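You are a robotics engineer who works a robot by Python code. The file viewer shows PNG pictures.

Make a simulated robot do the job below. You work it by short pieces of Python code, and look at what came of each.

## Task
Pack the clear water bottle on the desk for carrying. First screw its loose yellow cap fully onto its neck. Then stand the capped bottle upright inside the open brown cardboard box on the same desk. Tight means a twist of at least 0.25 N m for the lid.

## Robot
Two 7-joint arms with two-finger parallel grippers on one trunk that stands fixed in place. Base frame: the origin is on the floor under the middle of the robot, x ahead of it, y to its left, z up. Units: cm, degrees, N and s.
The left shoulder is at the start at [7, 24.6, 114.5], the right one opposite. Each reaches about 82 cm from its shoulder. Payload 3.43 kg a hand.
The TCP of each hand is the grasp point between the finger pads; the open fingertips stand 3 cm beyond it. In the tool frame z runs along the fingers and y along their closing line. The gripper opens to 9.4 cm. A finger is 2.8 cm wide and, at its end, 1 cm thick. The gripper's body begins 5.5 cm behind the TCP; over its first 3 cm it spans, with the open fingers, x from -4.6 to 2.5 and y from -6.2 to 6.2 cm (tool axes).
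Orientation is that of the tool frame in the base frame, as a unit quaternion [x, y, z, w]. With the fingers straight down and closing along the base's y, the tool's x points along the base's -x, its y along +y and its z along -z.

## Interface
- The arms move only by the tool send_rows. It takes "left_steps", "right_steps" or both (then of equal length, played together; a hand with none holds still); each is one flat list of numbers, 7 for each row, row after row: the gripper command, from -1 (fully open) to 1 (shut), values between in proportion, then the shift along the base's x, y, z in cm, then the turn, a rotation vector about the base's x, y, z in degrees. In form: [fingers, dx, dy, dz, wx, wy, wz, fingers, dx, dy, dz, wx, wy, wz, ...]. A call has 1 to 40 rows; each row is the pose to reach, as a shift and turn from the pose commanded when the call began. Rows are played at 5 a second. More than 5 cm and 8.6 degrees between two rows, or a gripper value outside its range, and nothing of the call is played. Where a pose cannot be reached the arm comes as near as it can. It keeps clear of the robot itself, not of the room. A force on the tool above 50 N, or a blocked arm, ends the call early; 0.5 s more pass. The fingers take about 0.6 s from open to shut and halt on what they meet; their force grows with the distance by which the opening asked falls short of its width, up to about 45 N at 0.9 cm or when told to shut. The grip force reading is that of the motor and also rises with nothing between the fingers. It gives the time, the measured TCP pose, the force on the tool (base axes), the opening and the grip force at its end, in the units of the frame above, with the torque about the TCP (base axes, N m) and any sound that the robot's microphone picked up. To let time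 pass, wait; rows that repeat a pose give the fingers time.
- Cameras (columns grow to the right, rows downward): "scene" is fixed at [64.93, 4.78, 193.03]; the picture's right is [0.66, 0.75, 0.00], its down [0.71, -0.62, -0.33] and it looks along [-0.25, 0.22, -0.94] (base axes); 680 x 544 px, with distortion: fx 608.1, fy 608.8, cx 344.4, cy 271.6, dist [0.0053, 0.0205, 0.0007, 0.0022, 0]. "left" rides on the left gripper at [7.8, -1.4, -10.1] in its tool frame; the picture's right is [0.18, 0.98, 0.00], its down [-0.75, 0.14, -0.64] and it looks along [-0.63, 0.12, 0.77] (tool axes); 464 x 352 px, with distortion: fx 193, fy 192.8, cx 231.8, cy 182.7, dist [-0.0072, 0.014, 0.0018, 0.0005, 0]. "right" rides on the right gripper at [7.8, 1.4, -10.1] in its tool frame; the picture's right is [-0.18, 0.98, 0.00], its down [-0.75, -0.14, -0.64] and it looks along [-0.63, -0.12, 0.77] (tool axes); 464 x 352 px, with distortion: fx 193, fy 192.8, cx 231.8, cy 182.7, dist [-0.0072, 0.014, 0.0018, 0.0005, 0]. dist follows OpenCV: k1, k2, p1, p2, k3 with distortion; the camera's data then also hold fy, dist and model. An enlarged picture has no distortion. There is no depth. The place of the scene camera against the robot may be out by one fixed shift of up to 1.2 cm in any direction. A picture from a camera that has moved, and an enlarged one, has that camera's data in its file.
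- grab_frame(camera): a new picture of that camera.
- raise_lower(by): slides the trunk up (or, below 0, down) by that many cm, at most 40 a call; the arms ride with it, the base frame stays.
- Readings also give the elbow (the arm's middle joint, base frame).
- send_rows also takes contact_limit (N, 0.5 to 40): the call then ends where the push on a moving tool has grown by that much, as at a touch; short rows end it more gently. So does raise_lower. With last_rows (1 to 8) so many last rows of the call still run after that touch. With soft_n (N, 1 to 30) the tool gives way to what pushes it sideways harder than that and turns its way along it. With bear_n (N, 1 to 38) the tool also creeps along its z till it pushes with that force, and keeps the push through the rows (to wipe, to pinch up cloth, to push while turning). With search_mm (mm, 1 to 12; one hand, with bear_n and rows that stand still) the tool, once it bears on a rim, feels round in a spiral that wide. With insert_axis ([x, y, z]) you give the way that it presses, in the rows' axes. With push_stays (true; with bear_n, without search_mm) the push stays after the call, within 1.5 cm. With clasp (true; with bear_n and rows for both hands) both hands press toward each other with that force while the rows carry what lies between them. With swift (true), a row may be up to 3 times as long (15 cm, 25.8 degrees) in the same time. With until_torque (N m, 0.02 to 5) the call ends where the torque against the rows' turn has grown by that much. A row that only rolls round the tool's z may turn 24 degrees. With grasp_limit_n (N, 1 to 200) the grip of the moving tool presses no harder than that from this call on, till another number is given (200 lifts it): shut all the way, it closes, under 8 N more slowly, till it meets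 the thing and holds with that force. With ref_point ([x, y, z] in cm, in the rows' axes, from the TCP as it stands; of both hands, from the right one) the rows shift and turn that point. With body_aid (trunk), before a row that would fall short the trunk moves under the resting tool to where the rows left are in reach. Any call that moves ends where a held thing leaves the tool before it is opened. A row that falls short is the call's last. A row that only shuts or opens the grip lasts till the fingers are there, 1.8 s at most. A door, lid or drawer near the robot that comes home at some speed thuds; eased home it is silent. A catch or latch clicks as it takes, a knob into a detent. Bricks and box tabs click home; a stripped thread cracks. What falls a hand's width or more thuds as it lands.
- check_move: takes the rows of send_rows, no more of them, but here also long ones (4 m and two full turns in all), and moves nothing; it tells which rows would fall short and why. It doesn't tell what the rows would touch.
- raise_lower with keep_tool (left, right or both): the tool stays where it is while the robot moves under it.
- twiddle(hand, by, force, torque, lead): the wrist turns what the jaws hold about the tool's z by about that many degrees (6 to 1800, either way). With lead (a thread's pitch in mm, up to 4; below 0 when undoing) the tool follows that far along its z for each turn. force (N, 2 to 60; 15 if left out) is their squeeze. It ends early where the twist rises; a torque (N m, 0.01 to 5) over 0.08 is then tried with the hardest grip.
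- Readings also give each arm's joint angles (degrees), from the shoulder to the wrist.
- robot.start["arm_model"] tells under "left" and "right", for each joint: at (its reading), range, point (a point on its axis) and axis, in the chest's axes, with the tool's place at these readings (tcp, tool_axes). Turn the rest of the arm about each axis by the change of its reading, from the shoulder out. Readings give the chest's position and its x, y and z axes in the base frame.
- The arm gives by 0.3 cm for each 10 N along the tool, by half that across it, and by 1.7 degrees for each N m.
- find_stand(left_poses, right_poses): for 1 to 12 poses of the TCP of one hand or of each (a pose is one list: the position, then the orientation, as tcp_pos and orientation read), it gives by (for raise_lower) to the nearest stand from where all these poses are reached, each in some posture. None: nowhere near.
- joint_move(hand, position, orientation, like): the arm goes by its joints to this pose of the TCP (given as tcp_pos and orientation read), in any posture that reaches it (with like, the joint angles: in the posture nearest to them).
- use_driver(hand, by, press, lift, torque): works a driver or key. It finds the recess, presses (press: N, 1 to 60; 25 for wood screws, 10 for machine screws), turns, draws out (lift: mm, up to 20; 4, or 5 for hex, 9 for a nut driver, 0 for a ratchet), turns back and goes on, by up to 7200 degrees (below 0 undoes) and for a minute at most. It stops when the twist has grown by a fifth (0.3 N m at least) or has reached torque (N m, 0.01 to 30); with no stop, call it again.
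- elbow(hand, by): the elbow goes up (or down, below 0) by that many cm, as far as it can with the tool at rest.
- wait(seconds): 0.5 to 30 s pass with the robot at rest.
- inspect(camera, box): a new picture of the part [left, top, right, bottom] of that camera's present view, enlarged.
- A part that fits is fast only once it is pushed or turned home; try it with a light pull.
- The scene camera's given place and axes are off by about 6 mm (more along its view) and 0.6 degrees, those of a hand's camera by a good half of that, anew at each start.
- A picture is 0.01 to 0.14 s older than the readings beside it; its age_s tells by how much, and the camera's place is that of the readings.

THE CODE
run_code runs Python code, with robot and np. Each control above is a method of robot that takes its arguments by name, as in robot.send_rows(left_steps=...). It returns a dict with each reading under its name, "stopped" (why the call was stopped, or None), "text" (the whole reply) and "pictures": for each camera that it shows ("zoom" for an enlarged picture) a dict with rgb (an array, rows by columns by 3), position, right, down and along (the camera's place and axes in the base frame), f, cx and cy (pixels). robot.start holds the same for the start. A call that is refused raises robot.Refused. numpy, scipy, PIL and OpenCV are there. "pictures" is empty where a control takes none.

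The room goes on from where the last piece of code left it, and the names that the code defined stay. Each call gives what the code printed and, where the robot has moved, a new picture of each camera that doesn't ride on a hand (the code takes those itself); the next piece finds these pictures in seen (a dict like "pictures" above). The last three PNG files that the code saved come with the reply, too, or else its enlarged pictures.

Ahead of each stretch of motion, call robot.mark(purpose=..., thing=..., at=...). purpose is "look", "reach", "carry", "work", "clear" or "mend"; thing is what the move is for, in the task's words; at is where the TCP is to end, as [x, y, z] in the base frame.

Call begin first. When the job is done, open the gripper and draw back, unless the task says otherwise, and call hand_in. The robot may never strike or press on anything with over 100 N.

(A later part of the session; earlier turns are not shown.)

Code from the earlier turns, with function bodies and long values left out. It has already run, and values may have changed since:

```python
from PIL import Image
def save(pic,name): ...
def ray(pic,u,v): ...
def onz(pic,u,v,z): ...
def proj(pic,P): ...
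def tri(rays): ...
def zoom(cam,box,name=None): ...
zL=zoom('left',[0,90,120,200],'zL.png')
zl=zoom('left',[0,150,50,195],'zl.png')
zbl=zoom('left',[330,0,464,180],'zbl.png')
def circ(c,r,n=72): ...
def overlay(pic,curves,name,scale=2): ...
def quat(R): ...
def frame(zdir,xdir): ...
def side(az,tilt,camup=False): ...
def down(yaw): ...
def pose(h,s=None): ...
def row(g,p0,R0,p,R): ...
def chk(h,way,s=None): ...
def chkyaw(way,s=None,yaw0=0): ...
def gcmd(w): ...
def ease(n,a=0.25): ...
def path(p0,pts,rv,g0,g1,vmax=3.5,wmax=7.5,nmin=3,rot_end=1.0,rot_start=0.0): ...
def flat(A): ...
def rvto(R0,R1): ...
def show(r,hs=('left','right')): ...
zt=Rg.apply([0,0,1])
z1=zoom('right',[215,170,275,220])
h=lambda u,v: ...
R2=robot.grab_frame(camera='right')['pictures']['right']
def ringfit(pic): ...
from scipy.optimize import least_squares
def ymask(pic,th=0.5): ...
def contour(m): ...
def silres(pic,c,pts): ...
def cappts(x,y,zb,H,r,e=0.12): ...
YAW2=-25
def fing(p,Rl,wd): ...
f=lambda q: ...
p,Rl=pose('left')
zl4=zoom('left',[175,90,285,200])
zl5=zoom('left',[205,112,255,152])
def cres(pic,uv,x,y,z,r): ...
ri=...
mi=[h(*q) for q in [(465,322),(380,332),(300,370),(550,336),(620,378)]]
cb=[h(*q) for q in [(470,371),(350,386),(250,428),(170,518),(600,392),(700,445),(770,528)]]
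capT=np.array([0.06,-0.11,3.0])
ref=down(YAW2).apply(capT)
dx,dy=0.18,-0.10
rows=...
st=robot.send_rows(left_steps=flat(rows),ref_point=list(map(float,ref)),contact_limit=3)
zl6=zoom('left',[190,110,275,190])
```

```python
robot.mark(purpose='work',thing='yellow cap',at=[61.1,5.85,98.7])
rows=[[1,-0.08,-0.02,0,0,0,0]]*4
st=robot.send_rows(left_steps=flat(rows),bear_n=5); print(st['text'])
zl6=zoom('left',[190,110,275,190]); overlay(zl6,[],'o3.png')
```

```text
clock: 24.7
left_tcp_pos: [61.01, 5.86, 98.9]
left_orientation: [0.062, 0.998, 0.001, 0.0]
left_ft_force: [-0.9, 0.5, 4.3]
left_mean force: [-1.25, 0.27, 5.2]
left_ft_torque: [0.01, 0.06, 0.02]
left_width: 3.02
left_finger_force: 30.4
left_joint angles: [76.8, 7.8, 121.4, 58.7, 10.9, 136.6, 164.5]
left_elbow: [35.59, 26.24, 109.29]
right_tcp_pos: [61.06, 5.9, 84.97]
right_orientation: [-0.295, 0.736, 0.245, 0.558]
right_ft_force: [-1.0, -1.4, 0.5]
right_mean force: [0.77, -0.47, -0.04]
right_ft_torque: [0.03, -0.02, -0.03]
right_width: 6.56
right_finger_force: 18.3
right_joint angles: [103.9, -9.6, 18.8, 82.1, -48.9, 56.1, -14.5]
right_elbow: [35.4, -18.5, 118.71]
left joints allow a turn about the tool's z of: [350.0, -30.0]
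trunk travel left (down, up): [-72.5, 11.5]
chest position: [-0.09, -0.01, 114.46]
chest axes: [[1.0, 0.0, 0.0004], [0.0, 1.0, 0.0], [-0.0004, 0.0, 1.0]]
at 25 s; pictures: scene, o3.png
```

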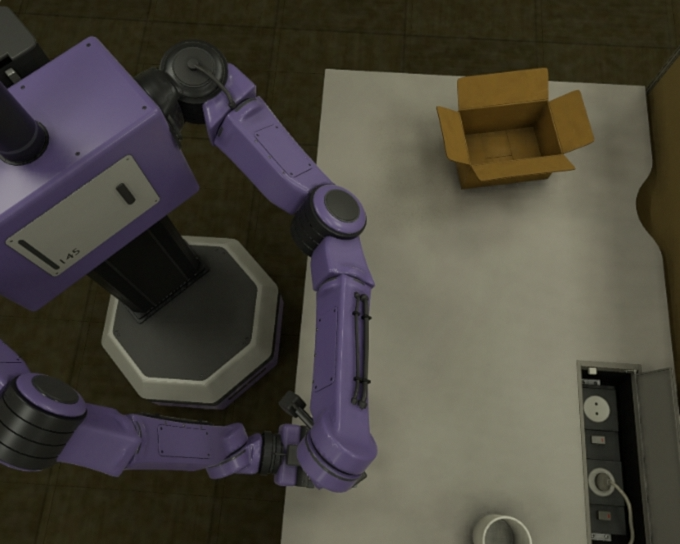

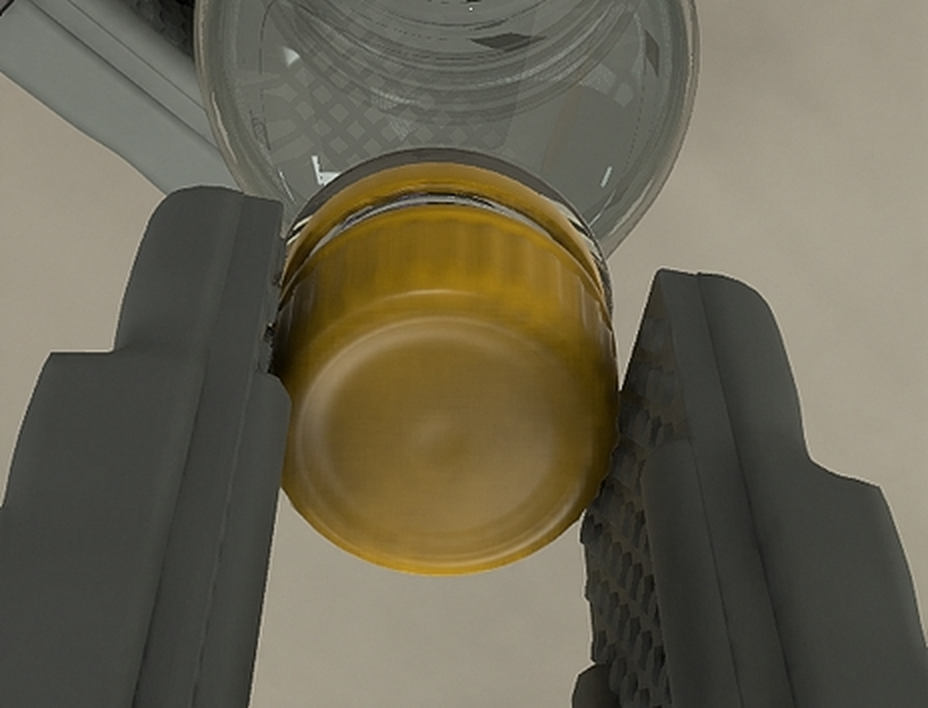

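```python
yaw=-7.0
robot.mark(purpose='work',thing='yellow cap',at=[61.1,5.85,98.5])
ref=down(yaw).apply(capT)
ang=np.r_[6,np.arange(18,175,14),180]
rows=[[1,0,0,0,0,0,-a] for a in ang]
st=robot.send_rows(left_steps=flat(rows),bear_n=5,until_torque=0.2,ref_point=list(map(float,ref))); print(st['text'])
zl7=zoom('left',[190,110,275,190]); overlay(zl7,[],'o3.png')
```

```text
clock: 28.2
left_tcp_pos: [60.95, 5.75, 98.78]
left_orientation: [0.998, -0.058, 0.002, -0.003]
left_ft_force: [2.3, 1.8, 5.7]
left_ft_torque: [0.21, -0.05, 0.02]
left_width: 3.02
left_finger_force: 30.4
left_joint angles: [90.8, 12.2, 94.6, 58.7, 49.3, 116.1, 1.0]
left_elbow: [35.95, 28.27, 115.14]
right_tcp_pos: [60.85, 5.74, 84.96]
right_orientation: [-0.296, 0.735, 0.244, 0.559]
right_ft_force: [-3.2, -3.6, 0.2]
right_ft_torque: [-0.01, -0.15, -0.05]
right_width: 6.58
right_finger_force: 18.4
right_joint angles: [104.0, -9.6, 18.7, 82.4, -48.9, 56.4, -14.9]
right_elbow: [35.2, -18.75, 118.42]
left joints allow a turn about the tool's z of: [180.0, -210.0]
trunk travel left (down, up): [-72.5, 11.5]
chest position: [-0.1, -0.02, 114.47]
chest axes: [[1.0, 0.0, 0.0005], [0.0, 1.0, 0.0001], [-0.0005, -0.0001, 1.0]]
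at 28 s; pictures: scene, o3.png
```

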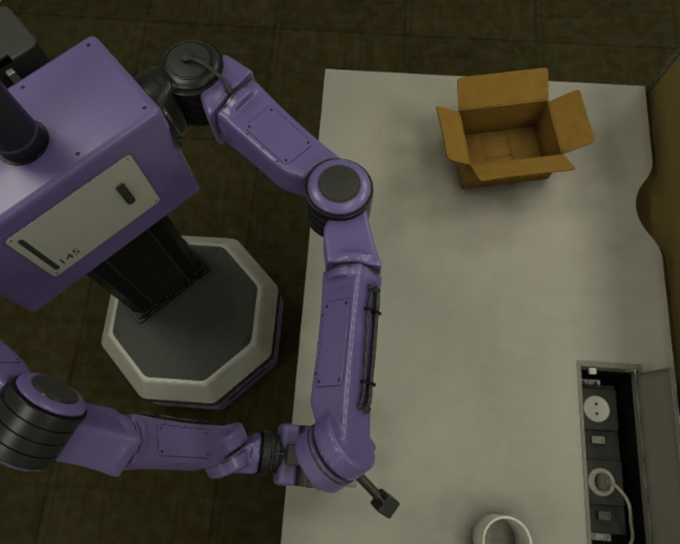

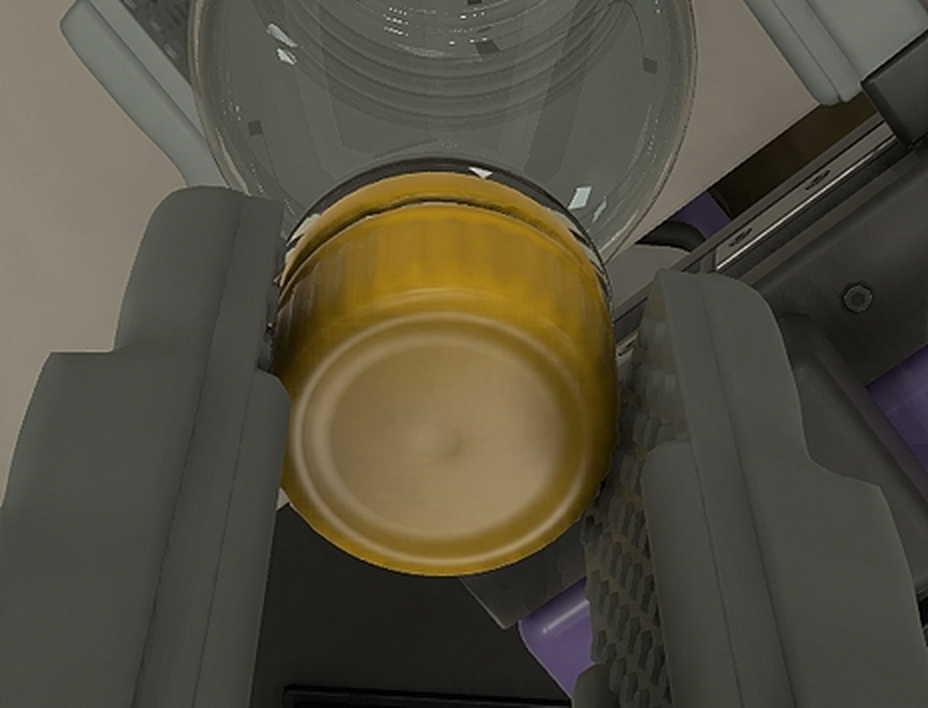

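```python
yaw=-187.0
capT=np.array([0.0,-0.03,3.0])
robot.mark(purpose='work',thing='yellow cap',at=[61.1,5.85,98.5])
ref=down(yaw).apply(capT)
ang=np.r_[4,np.arange(12,165,8),168]
rows=[[1,0.12*min(1,(i+1)/3),0.12*min(1,(i+1)/3),0,0,0,-a] for i,a in enumerate(ang)]
print(robot.check_move(left_steps=flat(rows))['text'])
st=robot.send_rows(left_steps=flat(rows),bear_n=5,until_torque=0.15,ref_point=list(map(float,ref))); print(st['text'])
zl8=zoom('left',[190,110,275,190]); overlay(zl8,[],'o3.png')
```

```text
every row is in reach
clock: 31.0
left_tcp_pos: [61.07, 5.92, 98.6]
left_orientation: [0.762, -0.647, 0.0, -0.003]
left_ft_force: [0.6, 1.2, -0.4]
left_ft_torque: [0.08, -0.01, -0.28]
left_width: 3.02
left_finger_force: 30.4
left_joint angles: [95.7, 12.4, 85.8, 59.0, 60.5, 109.9, -69.8]
left_elbow: [35.82, 28.01, 117.08]
right_tcp_pos: [60.98, 5.87, 84.98]
right_orientation: [-0.297, 0.735, 0.245, 0.558]
right_ft_force: [-0.3, 1.1, -0.2]
right_ft_torque: [0.04, -0.03, 0.31]
right_width: 6.57
right_finger_force: 18.1
right_joint angles: [104.0, -9.6, 18.7, 82.2, -49.3, 56.2, -14.5]
right_elbow: [35.32, -18.63, 118.77]
left joints allow a turn about the tool's z of: [100.0, -280.0]
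trunk travel left (down, up): [-72.5, 11.5]
chest position: [0.08, -0.01, 114.41]
chest axes: [[1.0, 0.0, -0.0003], [0.0, 1.0, 0.0], [0.0003, 0.0, 1.0]]
stopped in row 12 (left hand): the torque grew by the amount asked; the commanded pose is now the measured one
at 31 s; pictures: scene, o3.png
```

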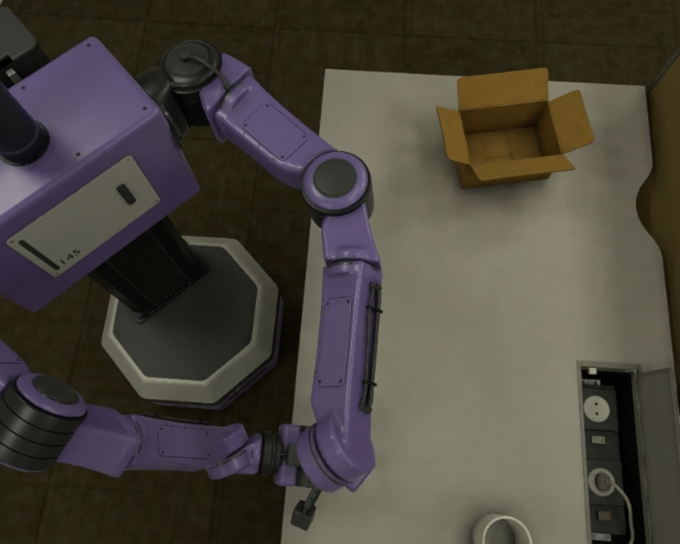

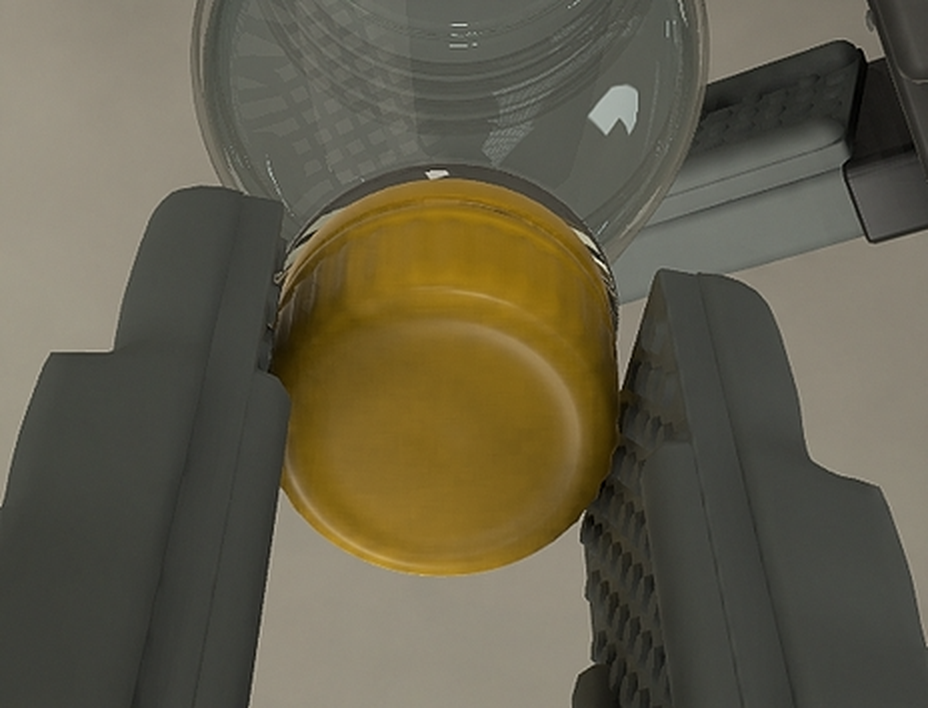

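```python
robot.mark(purpose='work',thing='yellow cap',at=[61.07,5.92,98.6])
rows=[[1,0,0,0,0,0,-a] for a in np.arange(1,7.1,1)]+[[1,0,0,0,0,0,-7]]
st=robot.send_rows(left_steps=flat(rows),until_torque=0.8); print(st['text'])
zl9=zoom('left',[190,110,275,190]); overlay(zl9,[],'o3.png')
```

```text
clock: 32.8
left_tcp_pos: [61.09, 5.96, 98.6]
left_orientation: [0.727, -0.687, 0.003, -0.004]
left_ft_force: [-0.6, -1.2, -0.3]
left_ft_torque: [-0.01, -0.03, 0.35]
left_width: 3.02
left_finger_force: 30.4
left_joint angles: [96.0, 12.5, 85.3, 59.2, 61.2, 109.2, -75.4]
left_elbow: [35.84, 27.94, 117.17]
right_tcp_pos: [61.01, 5.9, 84.98]
right_orientation: [-0.29, 0.738, 0.24, 0.56]
right_ft_force: [0.5, 2.2, 0.8]
right_ft_torque: [0.03, 0.0, -0.34]
right_width: 6.57
right_finger_force: 17.6
right_joint angles: [104.1, -10.0, 18.9, 82.4, -47.2, 56.2, -15.6]
right_elbow: [35.1, -18.45, 118.5]
left joints allow a turn about the tool's z of: [100.0, -290.0]
trunk travel left (down, up): [-72.5, 11.5]
chest position: [0.05, 0.01, 114.42]
chest axes: [[1.0, 0.0, 0.0], [0.0, 1.0, -0.0001], [0.0, 0.0001, 1.0]]
at 33 s; pictures: scene, o3.png
```

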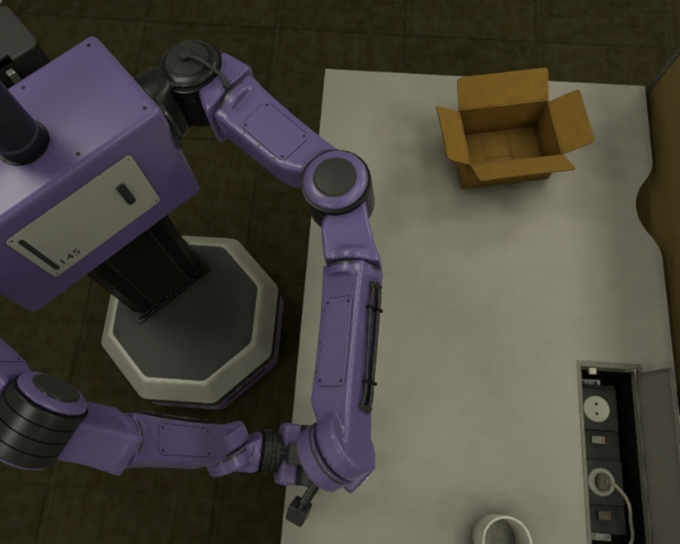

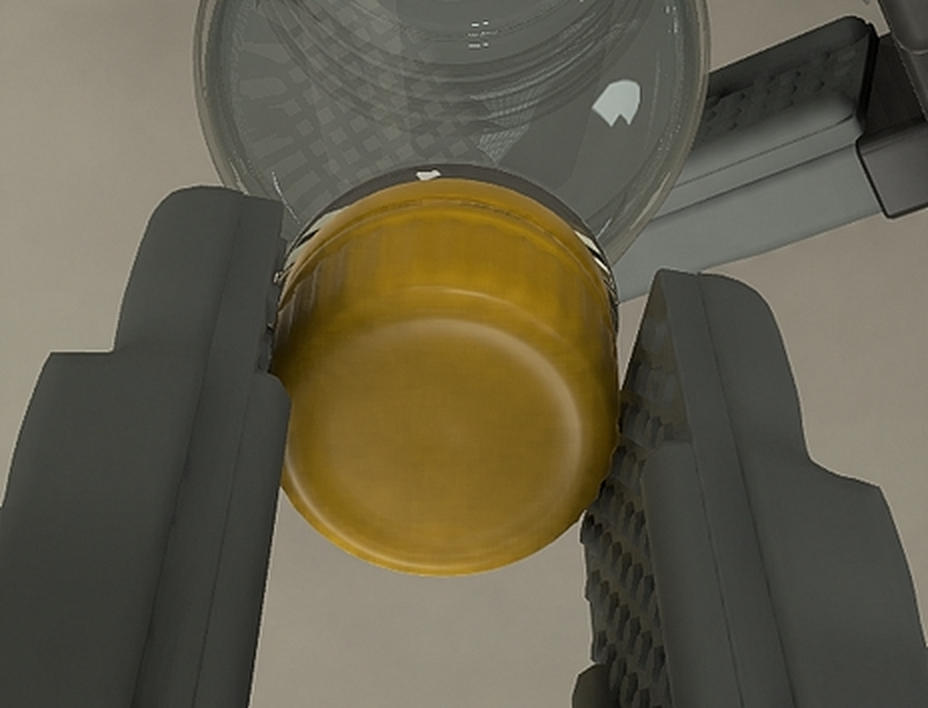

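```python
za=zoom('left',[205,122,255,160]); overlay(za,[],'o1.png')
R3=robot.grab_frame(camera='right')['pictures']['right']
top=np.hstack([R2['rgb'][60:230,130:330],R3['rgb'][60:230,130:330]]).astype('uint8')
bot=np.hstack([zl8['rgb'][70:200,120:320],zl9['rgb'][70:200,120:320]]).astype('uint8')
Image.fromarray(np.vstack([top,bot])).resize((1200,900),Image.LANCZOS).save('cmp.png')
zb2=zoom('scene',[425,55,605,200]); overlay(zb2,[],'o3.png')
```

```text
at 33 s; pictures: o1.png, cmp.png, o3.png
```

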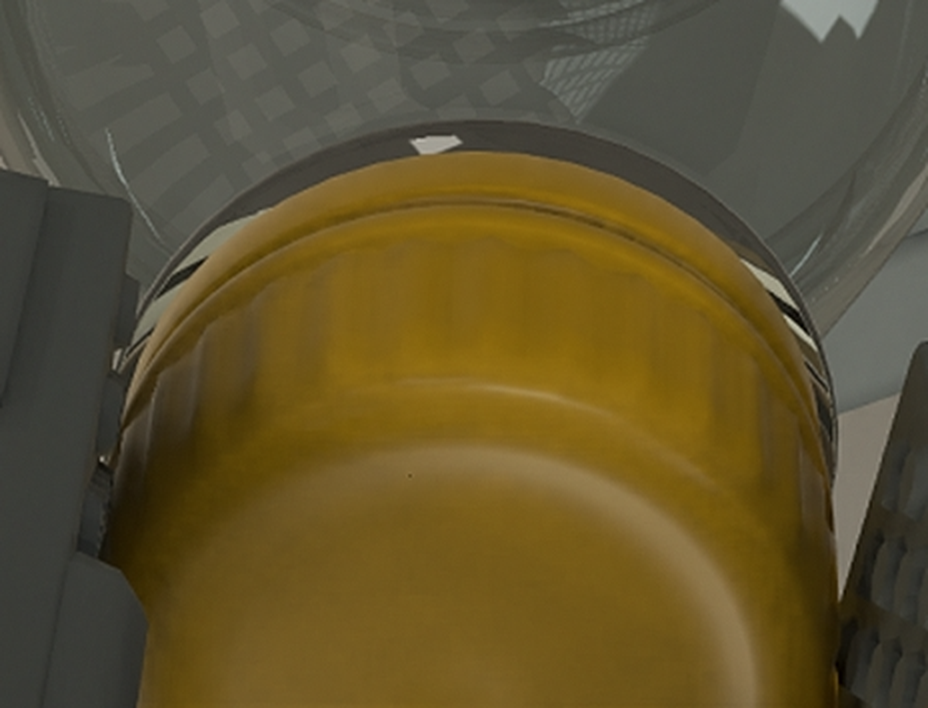

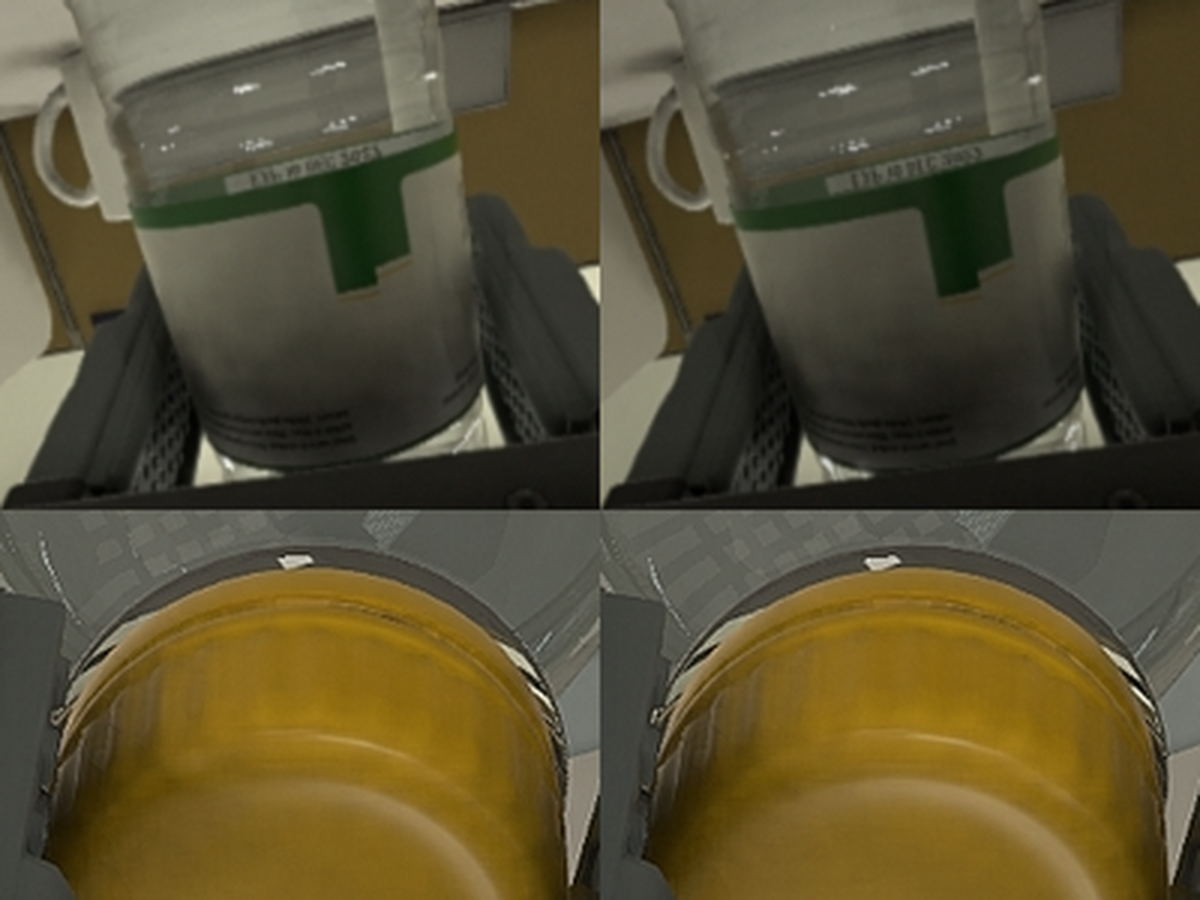

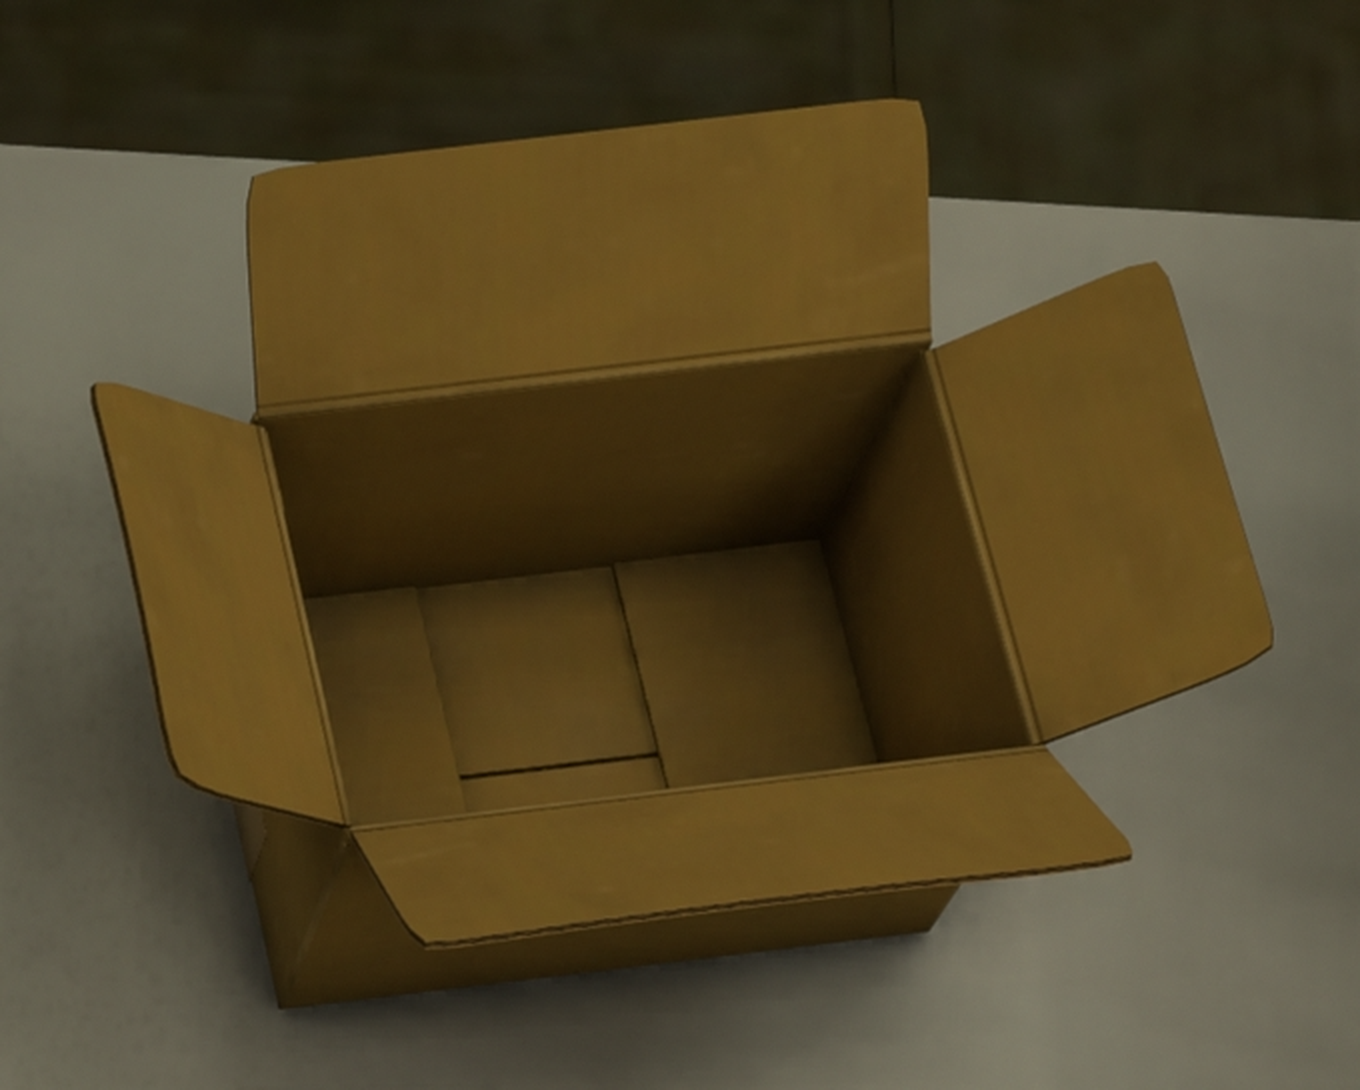

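```python
robot.mark(purpose='work',thing='yellow cap',at=[61.07,5.92,98.6])
rows=[[1,0,0,0,0,0,-a] for a in (1,2,3,4,4,4)]
st=robot.send_rows(left_steps=flat(rows),until_torque=0.35); print(st['text'])
off=np.array([-0.3,-0.95,0])
for z in (84,85,86):
    C4=[onz(zb2,*h(*q),z)+off for q in [(262,420),(928,347),(1037,741),(349,825)]]
    print(z,np.round(C4,1).tolist(),np.mean(C4,0).round(2))
print('bottom D,B',(onz(zb2,*h(280,1007),75)+off).round(2),(onz(zb2,*h(928,931),75)+off).round(2),'floor A',(onz(zb2,*h(822,541),75.6)+off).round(2))
print('seam',(onz(zb2,*h(461,776),75.3)+off).round(2),(onz(zb2,*h(657,756),75.3)+off).round(2))
print('left cam D bottom',onz(zbl,211,111,75).round(2),'floor A',onz(zbl,405,155,75.6).round(2),'T',onz(zbl,322,154,75.3).round(2))
```

```text
clock: 34.1
left_tcp_pos: [61.11, 5.92, 98.6]
left_orientation: [-0.702, 0.713, -0.002, 0.002]
left_ft_force: [0.4, -0.2, -0.7]
left_mean force: [-0.43, 0.24, 0.47]
left_ft_torque: [0.05, -0.22, 0.4]
left_width: 3.02
left_finger_force: 29.7
left_joint angles: [96.2, 12.4, 84.9, 58.9, 61.8, 109.0, -79.7]
left_elbow: [35.96, 27.98, 117.47]
right_tcp_pos: [61.02, 5.88, 84.98]
right_orientation: [-0.289, 0.739, 0.24, 0.56]
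right_ft_force: [1.5, 0.3, 1.3]
right_mean force: [0.57, 1.33, 1.23]
right_ft_torque: [0.04, 0.09, -0.44]
right_width: 6.57
right_finger_force: 17.7
right_joint angles: [104.2, -10.0, 18.9, 82.5, -47.1, 56.2, -15.5]
right_elbow: [35.1, -18.45, 118.5]
left joints allow a turn about the tool's z of: [90.0, -300.0]
trunk travel left (down, up): [-72.5, 11.5]
chest position: [0.06, 0.0, 114.42]
chest axes: [[1.0, 0.0, 0.0], [0.0, 1.0, -0.0001], [0.0, 0.0001, 1.0]]
84 [[24.9, 70.1, 84.0], [35.5, 85.8, 84.0], [45.9, 78.7, 84.0], [35.5, 62.9, 84.0]] [35.46 74.37 84.  ]
85 [[25.3, 69.5, 85.0], [35.7, 85.0, 85.0], [46.1, 78.1, 85.0], [35.8, 62.4, 85.0]] [35.72 73.72 85.  ]
86 [[25.7, 68.8, 86.0], [36.0, 84.3, 86.0], [46.3, 77.4, 86.0], [36.1, 61.8, 86.0]] [35.99 73.08 86.  ]
bottom D,B [35.99 62.14 75.  ] [46.51 77.93 75.  ] floor A [35.74 84.72 75.6 ]
seam [34.19 71.22 75.3 ] [37.48 76.   75.3 ]
left cam D bottom [36.54 61.51 75.  ] floor A [36.32 83.7  75.6 ] T [37.89 75.18 75.3 ]
at 34 s; pictures: scene
```

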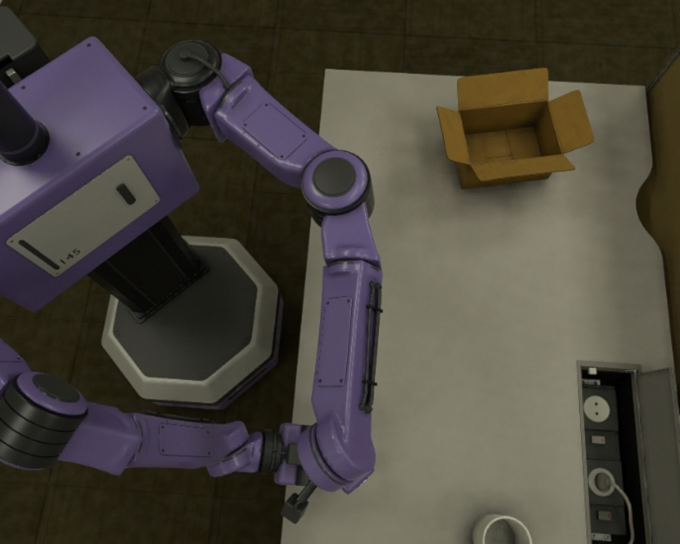

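```python
pr,Rr=pose('right'); back=-13*zt
A=path(np.zeros(3),[back],[0,0,0],-1,-1,vmax=2.8)
A=np.vstack([[gcmd(8.0),0,0,0,0,0,0],[-1,0,0,0,0,0,0],A])
print(len(A),robot.check_move(right_steps=flat(A))['text'])
robot.mark(purpose='clear',thing='clear water bottle',at=list(map(float,pr+back)))
st=robot.send_rows(right_steps=flat(A)); show(st)
R4=robot.grab_frame(camera='right')['pictures']['right']; overlay(R4,[],'o1.png')
z4=zoom('right',[215,170,285,230]); overlay(z4,[],'o2.png')
pl,Rl=pose('left'); boxc=np.array([36.2,73.0]); hovB=np.r_[boxc,116.0]
A=path(pl,[pl+[-0.2,0.6,5],(56,20,112),(46,46,116.5),hovB],[0,0,80],1,1,vmax=3.6,rot_start=0.06)
print(len(A),robot.check_move(left_steps=flat(np.vstack([A,np.r_[1,A[-1,1:4]+[0,0,-17],0,0,80]])))['text'])
```

```text
8 every row is in reach
stopped: None clock 36.7
left [61.11, 5.91, 98.61] [-0.699, 0.715, -0.003, 0.002] F [1.4, -0.4, 0.6] T [0.03, -0.36, 0.0] w 3.03 gf 30.7 q [96.2, 12.5, 84.9, 59.1, 61.8, 108.9, -79.8] el [35.84, 27.66, 117.31]
right [52.15, -3.08, 88.34] [-0.295, 0.738, 0.243, 0.556] F [-0.6, 0.0, 0.3] T [-0.02, -0.04, -0.02] w 9.36 gf 0.1 q [118.1, -0.6, 14.0, 113.0, -57.1, 74.2, -25.4] el [33.87, -23.62, 125.82]
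31 every row is in reach
at 37 s; pictures: scene, o1.png, o2.png
```

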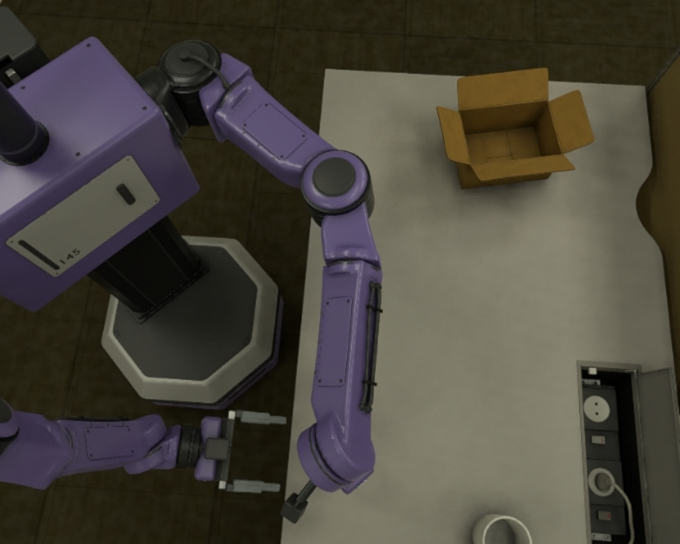

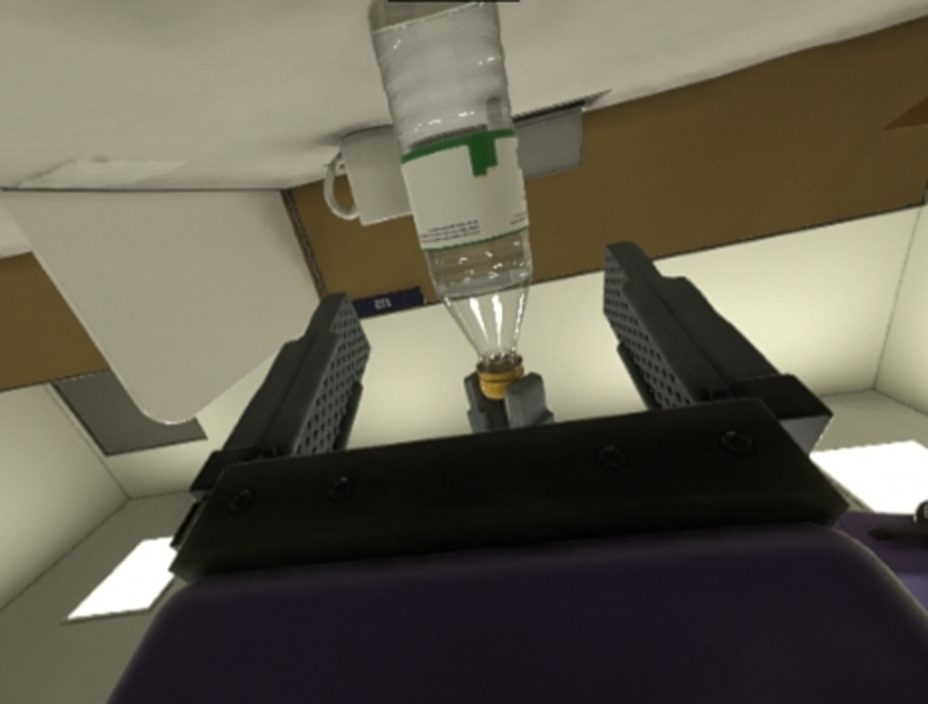

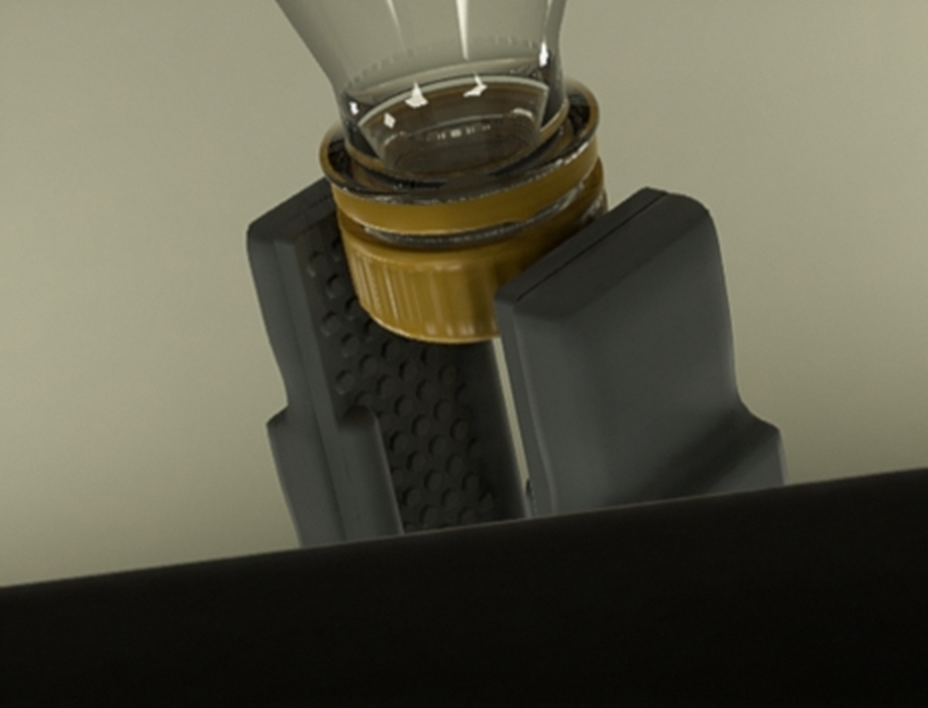

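```python
z5=zoom('right',[232,170,270,204]); overlay(z5,[],'o1.png')
print({k:v for k,v in z5.items() if k in('f','cx','cy','position')})
def zof(pic,u,v,c,r):
    # height at which the ray meets the near side of a vertical cylinder
    o,d=ray(pic,u,v); a=d[:2]@d[:2]; b=2*d[:2]@(o[:2]-c); cc=(o[:2]-c)@(o[:2]-c)-r*r
    t=(-b-np.sqrt(b*b-4*a*cc))/(2*a); return o[2]+t*d[2]
c=np.array([61.0,6.1])
print('before: ringtop',zof(z1,*h(480,404),c,1.58),'mouth',zof(z1,*h(490,498),c,1.22),'flange',zof(z1,*h(478,368),c,1.68))
print('after: ringtop',zof(z4,*h(460,233),c,1.58),'cap bottom',zof(z4,*h(460,250),c,1.55),'cap top',zof(z4,*h(455,343),c,1.48),'flange',zof(z4,*h(458,201),c,1.68))
```

```text
{'position': array([ 42.69, -10.11,  83.63]), 'f': 2012.4, 'cx': 31.7, 'cy': 132.5}
before: ringtop 95.1214523865805 mouth 96.3084742609886 flange 94.70884206263504
after: ringtop 95.2648220493198 cap bottom 95.48943257149875 cap top 96.69964812700023 flange 94.82085681632422
at 37 s; pictures: o1.png
```

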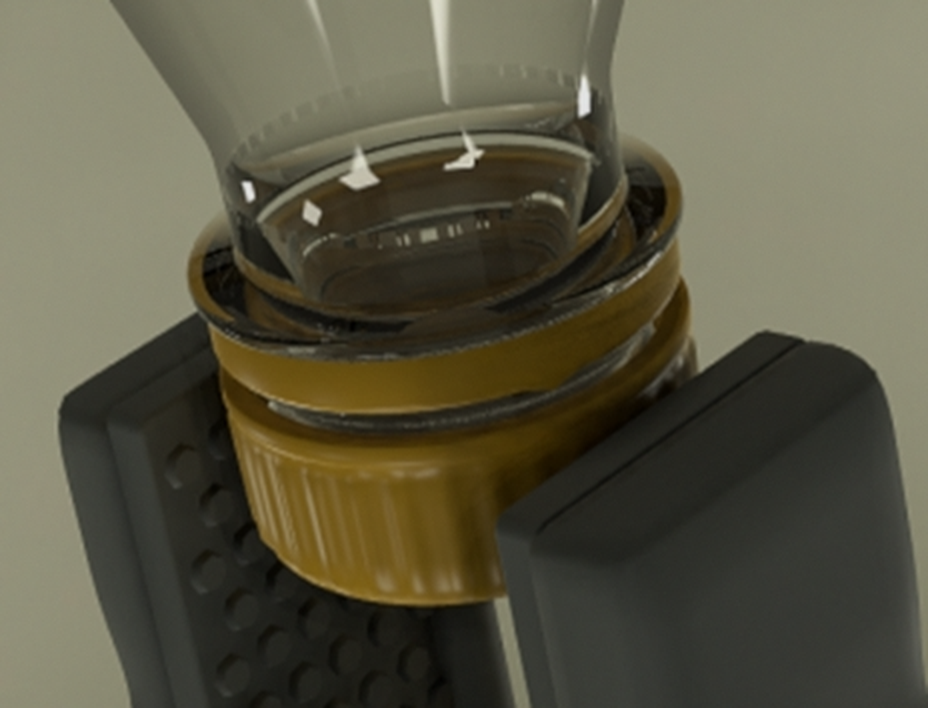

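```python
robot.mark(purpose='carry',thing='capped bottle',at=[36.2,73.0,99.0])
st=robot.send_rows(left_steps=flat(A)); print(st['text'])
L6=robot.grab_frame(camera='left')['pictures']['left']; 
p,Rl=pose('left')
zl10=zoom('left',[140,0,340,150])
overlay(zl10,[circ((p[0],p[1],75.4),3.2),circ((p[0],p[1],85.3),3.2),circ((p[0],p[1],p[2]-23.6),3.0)],'o1.png')
zb3=zoom('scene',[400,0,640,200],'o2.png')
```

```text
clock: 43.6
left_tcp_pos: [36.41, 73.05, 115.96]
left_orientation: [0.995, -0.1, -0.002, -0.003]
left_ft_force: [-0.9, 0.8, -4.6]
left_ft_torque: [0.04, -0.01, 0.01]
left_width: 3.02
left_finger_force: 30.3
left_joint angles: [152.2, 74.9, 48.1, 44.9, 24.7, 148.7, -108.8]
left_elbow: [13.13, 51.98, 121.99]
right_tcp_pos: [52.18, -3.03, 88.32]
right_orientation: [-0.295, 0.737, 0.243, 0.557]
right_ft_force: [-0.3, 0.1, 0.5]
right_ft_torque: [-0.01, -0.03, -0.02]
right_width: 9.36
right_finger_force: 0.0
right_joint angles: [118.2, -0.6, 14.0, 113.0, -57.2, 74.2, -25.3]
right_elbow: [33.87, -23.62, 125.82]
left joints allow a turn about the tool's z of: [70.0, -290.0]
trunk travel left (down, up): [-72.5, 11.5]
chest position: [0.27, 0.14, 114.43]
chest axes: [[1.0, 0.0, -0.0006], [0.0, 1.0, -0.0009], [0.0006, 0.0009, 1.0]]
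at 44 s; pictures: scene, o1.png, o2.png
```

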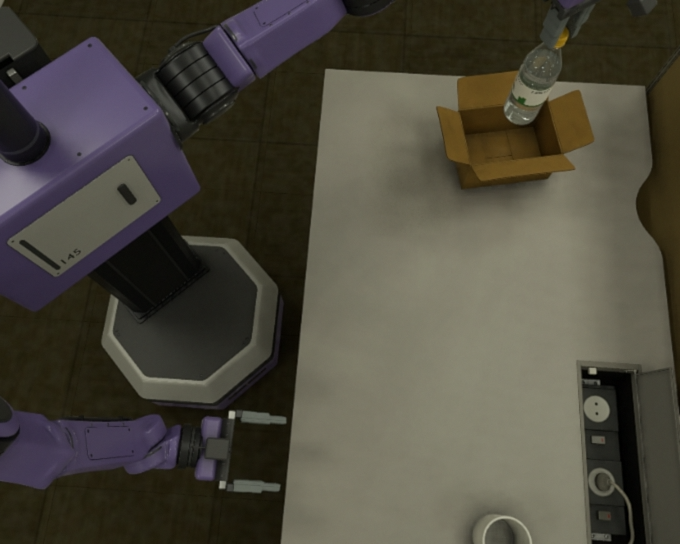

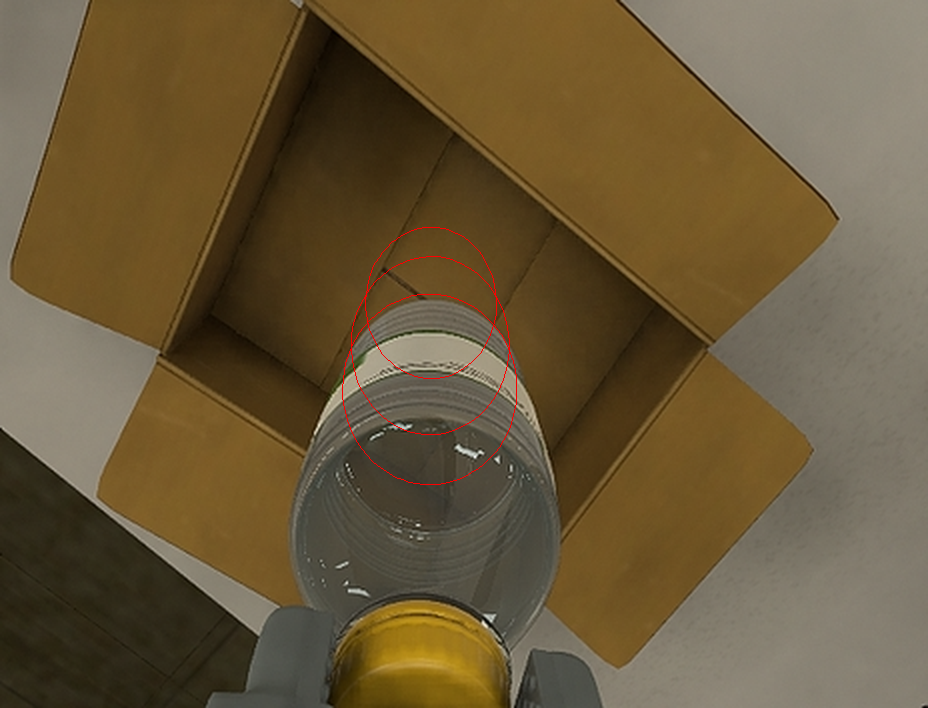

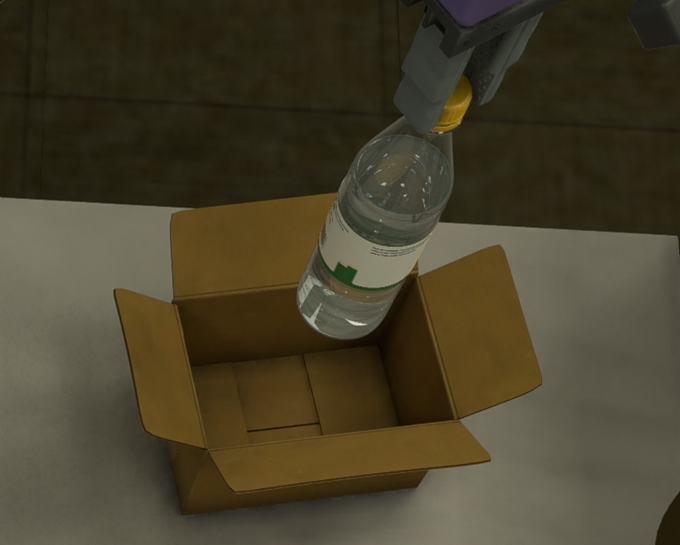

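```python
robot.mark(purpose='carry',thing='capped bottle',at=[36.25,73.0,99.0])
A=path(np.zeros(3),[(-0.1,0,-15.3)],[0,0,0],1,1,vmax=2.6)
st=robot.send_rows(left_steps=flat(A)); show(st,['left'])
rows=[[1,0,0,z,0,0,0] for z in np.arange(-0.3,-2.5,-0.25)]
st=robot.send_rows(left_steps=flat(rows),contact_limit=4); print(st['text'])
zl11=zoom('left',[120,0,360,180]); overlay(zl11,[],'o1.png')
zb3=zoom('scene',[420,20,620,200],'o2.png')
```

```text
stopped: None clock 46.3
left [36.02, 72.98, 100.64] [0.996, -0.094, 0.001, 0.0] F [-0.7, -0.9, -4.0] T [0.0, -0.01, 0.01] w 3.02 gf 30.4 q [146.0, 92.6, 47.4, 62.1, 37.7, 125.3, -85.3] el [8.87, 53.69, 114.04]
clock: 48.8
left_tcp_pos: [36.06, 72.96, 99.07]
left_orientation: [0.996, -0.094, 0.0, 0.0]
left_ft_force: [-0.3, 0.7, -3.1]
left_ft_torque: [0.04, -0.01, 0.01]
left_width: 3.02
left_finger_force: 30.7
left_joint angles: [145.5, 93.8, 45.9, 63.0, 39.8, 122.1, -83.1]
left_elbow: [8.96, 53.69, 113.29]
right_tcp_pos: [52.17, -3.03, 88.32]
right_orientation: [-0.295, 0.737, 0.243, 0.557]
right_ft_force: [-0.1, 0.3, 0.7]
right_ft_torque: [0.0, 0.0, 0.0]
right_width: 9.36
right_finger_force: 0.1
right_joint angles: [118.2, -0.6, 14.0, 113.0, -57.2, 74.2, -25.3]
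right_elbow: [33.87, -23.62, 125.82]
left joints allow a turn about the tool's z of: [90.0, -260.0]
trunk travel left (down, up): [-72.5, 11.5]
chest position: [0.25, 0.13, 114.43]
chest axes: [[1.0, 0.0, -0.0003], [0.0, 1.0, -0.0008], [0.0003, 0.0008, 1.0]]
stopped in row 9 (left hand): the force on the tool changed by as much as was asked; the commanded pose now lies on the row's line, as far along as the tool got
at 49 s; pictures: scene, o1.png, o2.png
```

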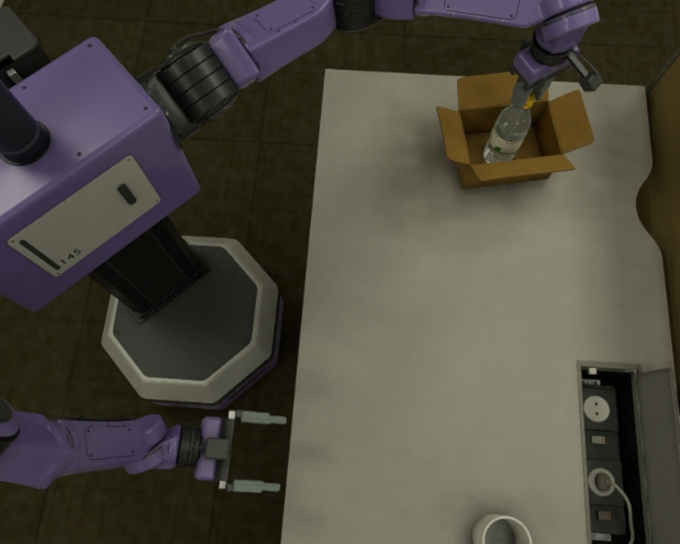

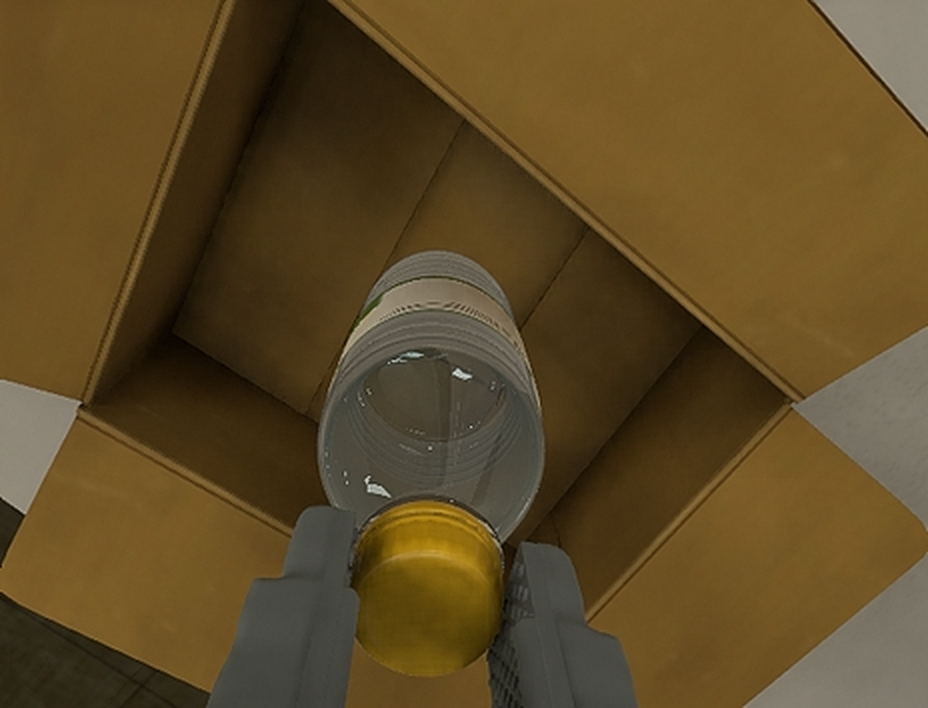

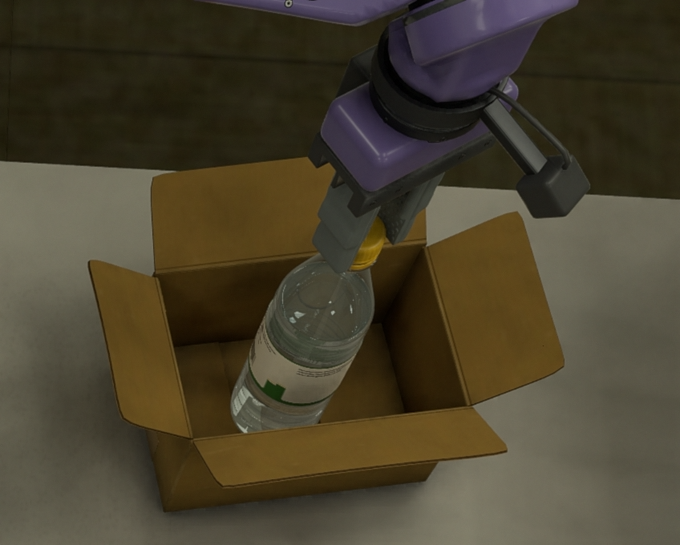

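```python
pl,Rl=pose('left')
endp=np.array([-1.0,-9.0,13.0])
A=path(np.array([0,0,-0.1]),[(0,0,5),endp],[0,0,0],gcmd(7.5),-1,vmax=3.0); A[:,3]-=0.1
A=np.vstack([[1,0,0,-0.1,0,0,0],[gcmd(4.5),0,0,-0.1,0,0,0],[gcmd(7.0),0,0,-0.1,0,0,0],A])
print(len(A),robot.check_move(left_steps=flat(A))['text'])
robot.mark(purpose='clear',thing='capped bottle',at=list(map(float,pl+endp)))
st=robot.send_rows(left_steps=flat(A)); print(st['text'])
L7=robot.grab_frame(camera='left')['pictures']['left']; overlay(L7,[circ((36.1,73,z),r) for z,r in [(75.45,3.0),(88.7,3.25),(96.9,1.5)]],'o1.png')
zb4=zoom('scene',[425,55,605,200],'o2.png')
```

```text
11 every row is in reach
clock: 52.3
left_tcp_pos: [35.23, 63.75, 112.07]
left_orientation: [0.995, -0.095, -0.001, -0.004]
left_ft_force: [-0.5, -0.5, -0.2]
left_ft_torque: [0.05, 0.01, -0.01]
left_width: 9.22
left_finger_force: 0.0
left_joint angles: [100.8, 95.0, 108.0, 82.7, 9.2, 165.0, -100.1]
left_elbow: [6.97, 53.85, 115.33]
right_tcp_pos: [52.15, -3.07, 88.34]
right_orientation: [-0.294, 0.737, 0.243, 0.558]
right_ft_force: [0.0, 0.0, -0.1]
right_ft_torque: [0.01, -0.04, 0.03]
right_width: 9.36
right_finger_force: 0.0
right_joint angles: [118.2, -0.6, 14.0, 113.0, -57.2, 74.2, -25.3]
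right_elbow: [33.87, -23.62, 125.82]
left joints allow a turn about the tool's z of: [80.0, -270.0]
trunk travel left (down, up): [-72.5, 11.5]
chest position: [-0.06, 0.03, 114.44]
chest axes: [[1.0, 0.0, -0.0001], [0.0, 1.0, -0.0004], [0.0001, 0.0004, 1.0]]
at 52 s; pictures: scene, o1.png, o2.png
```

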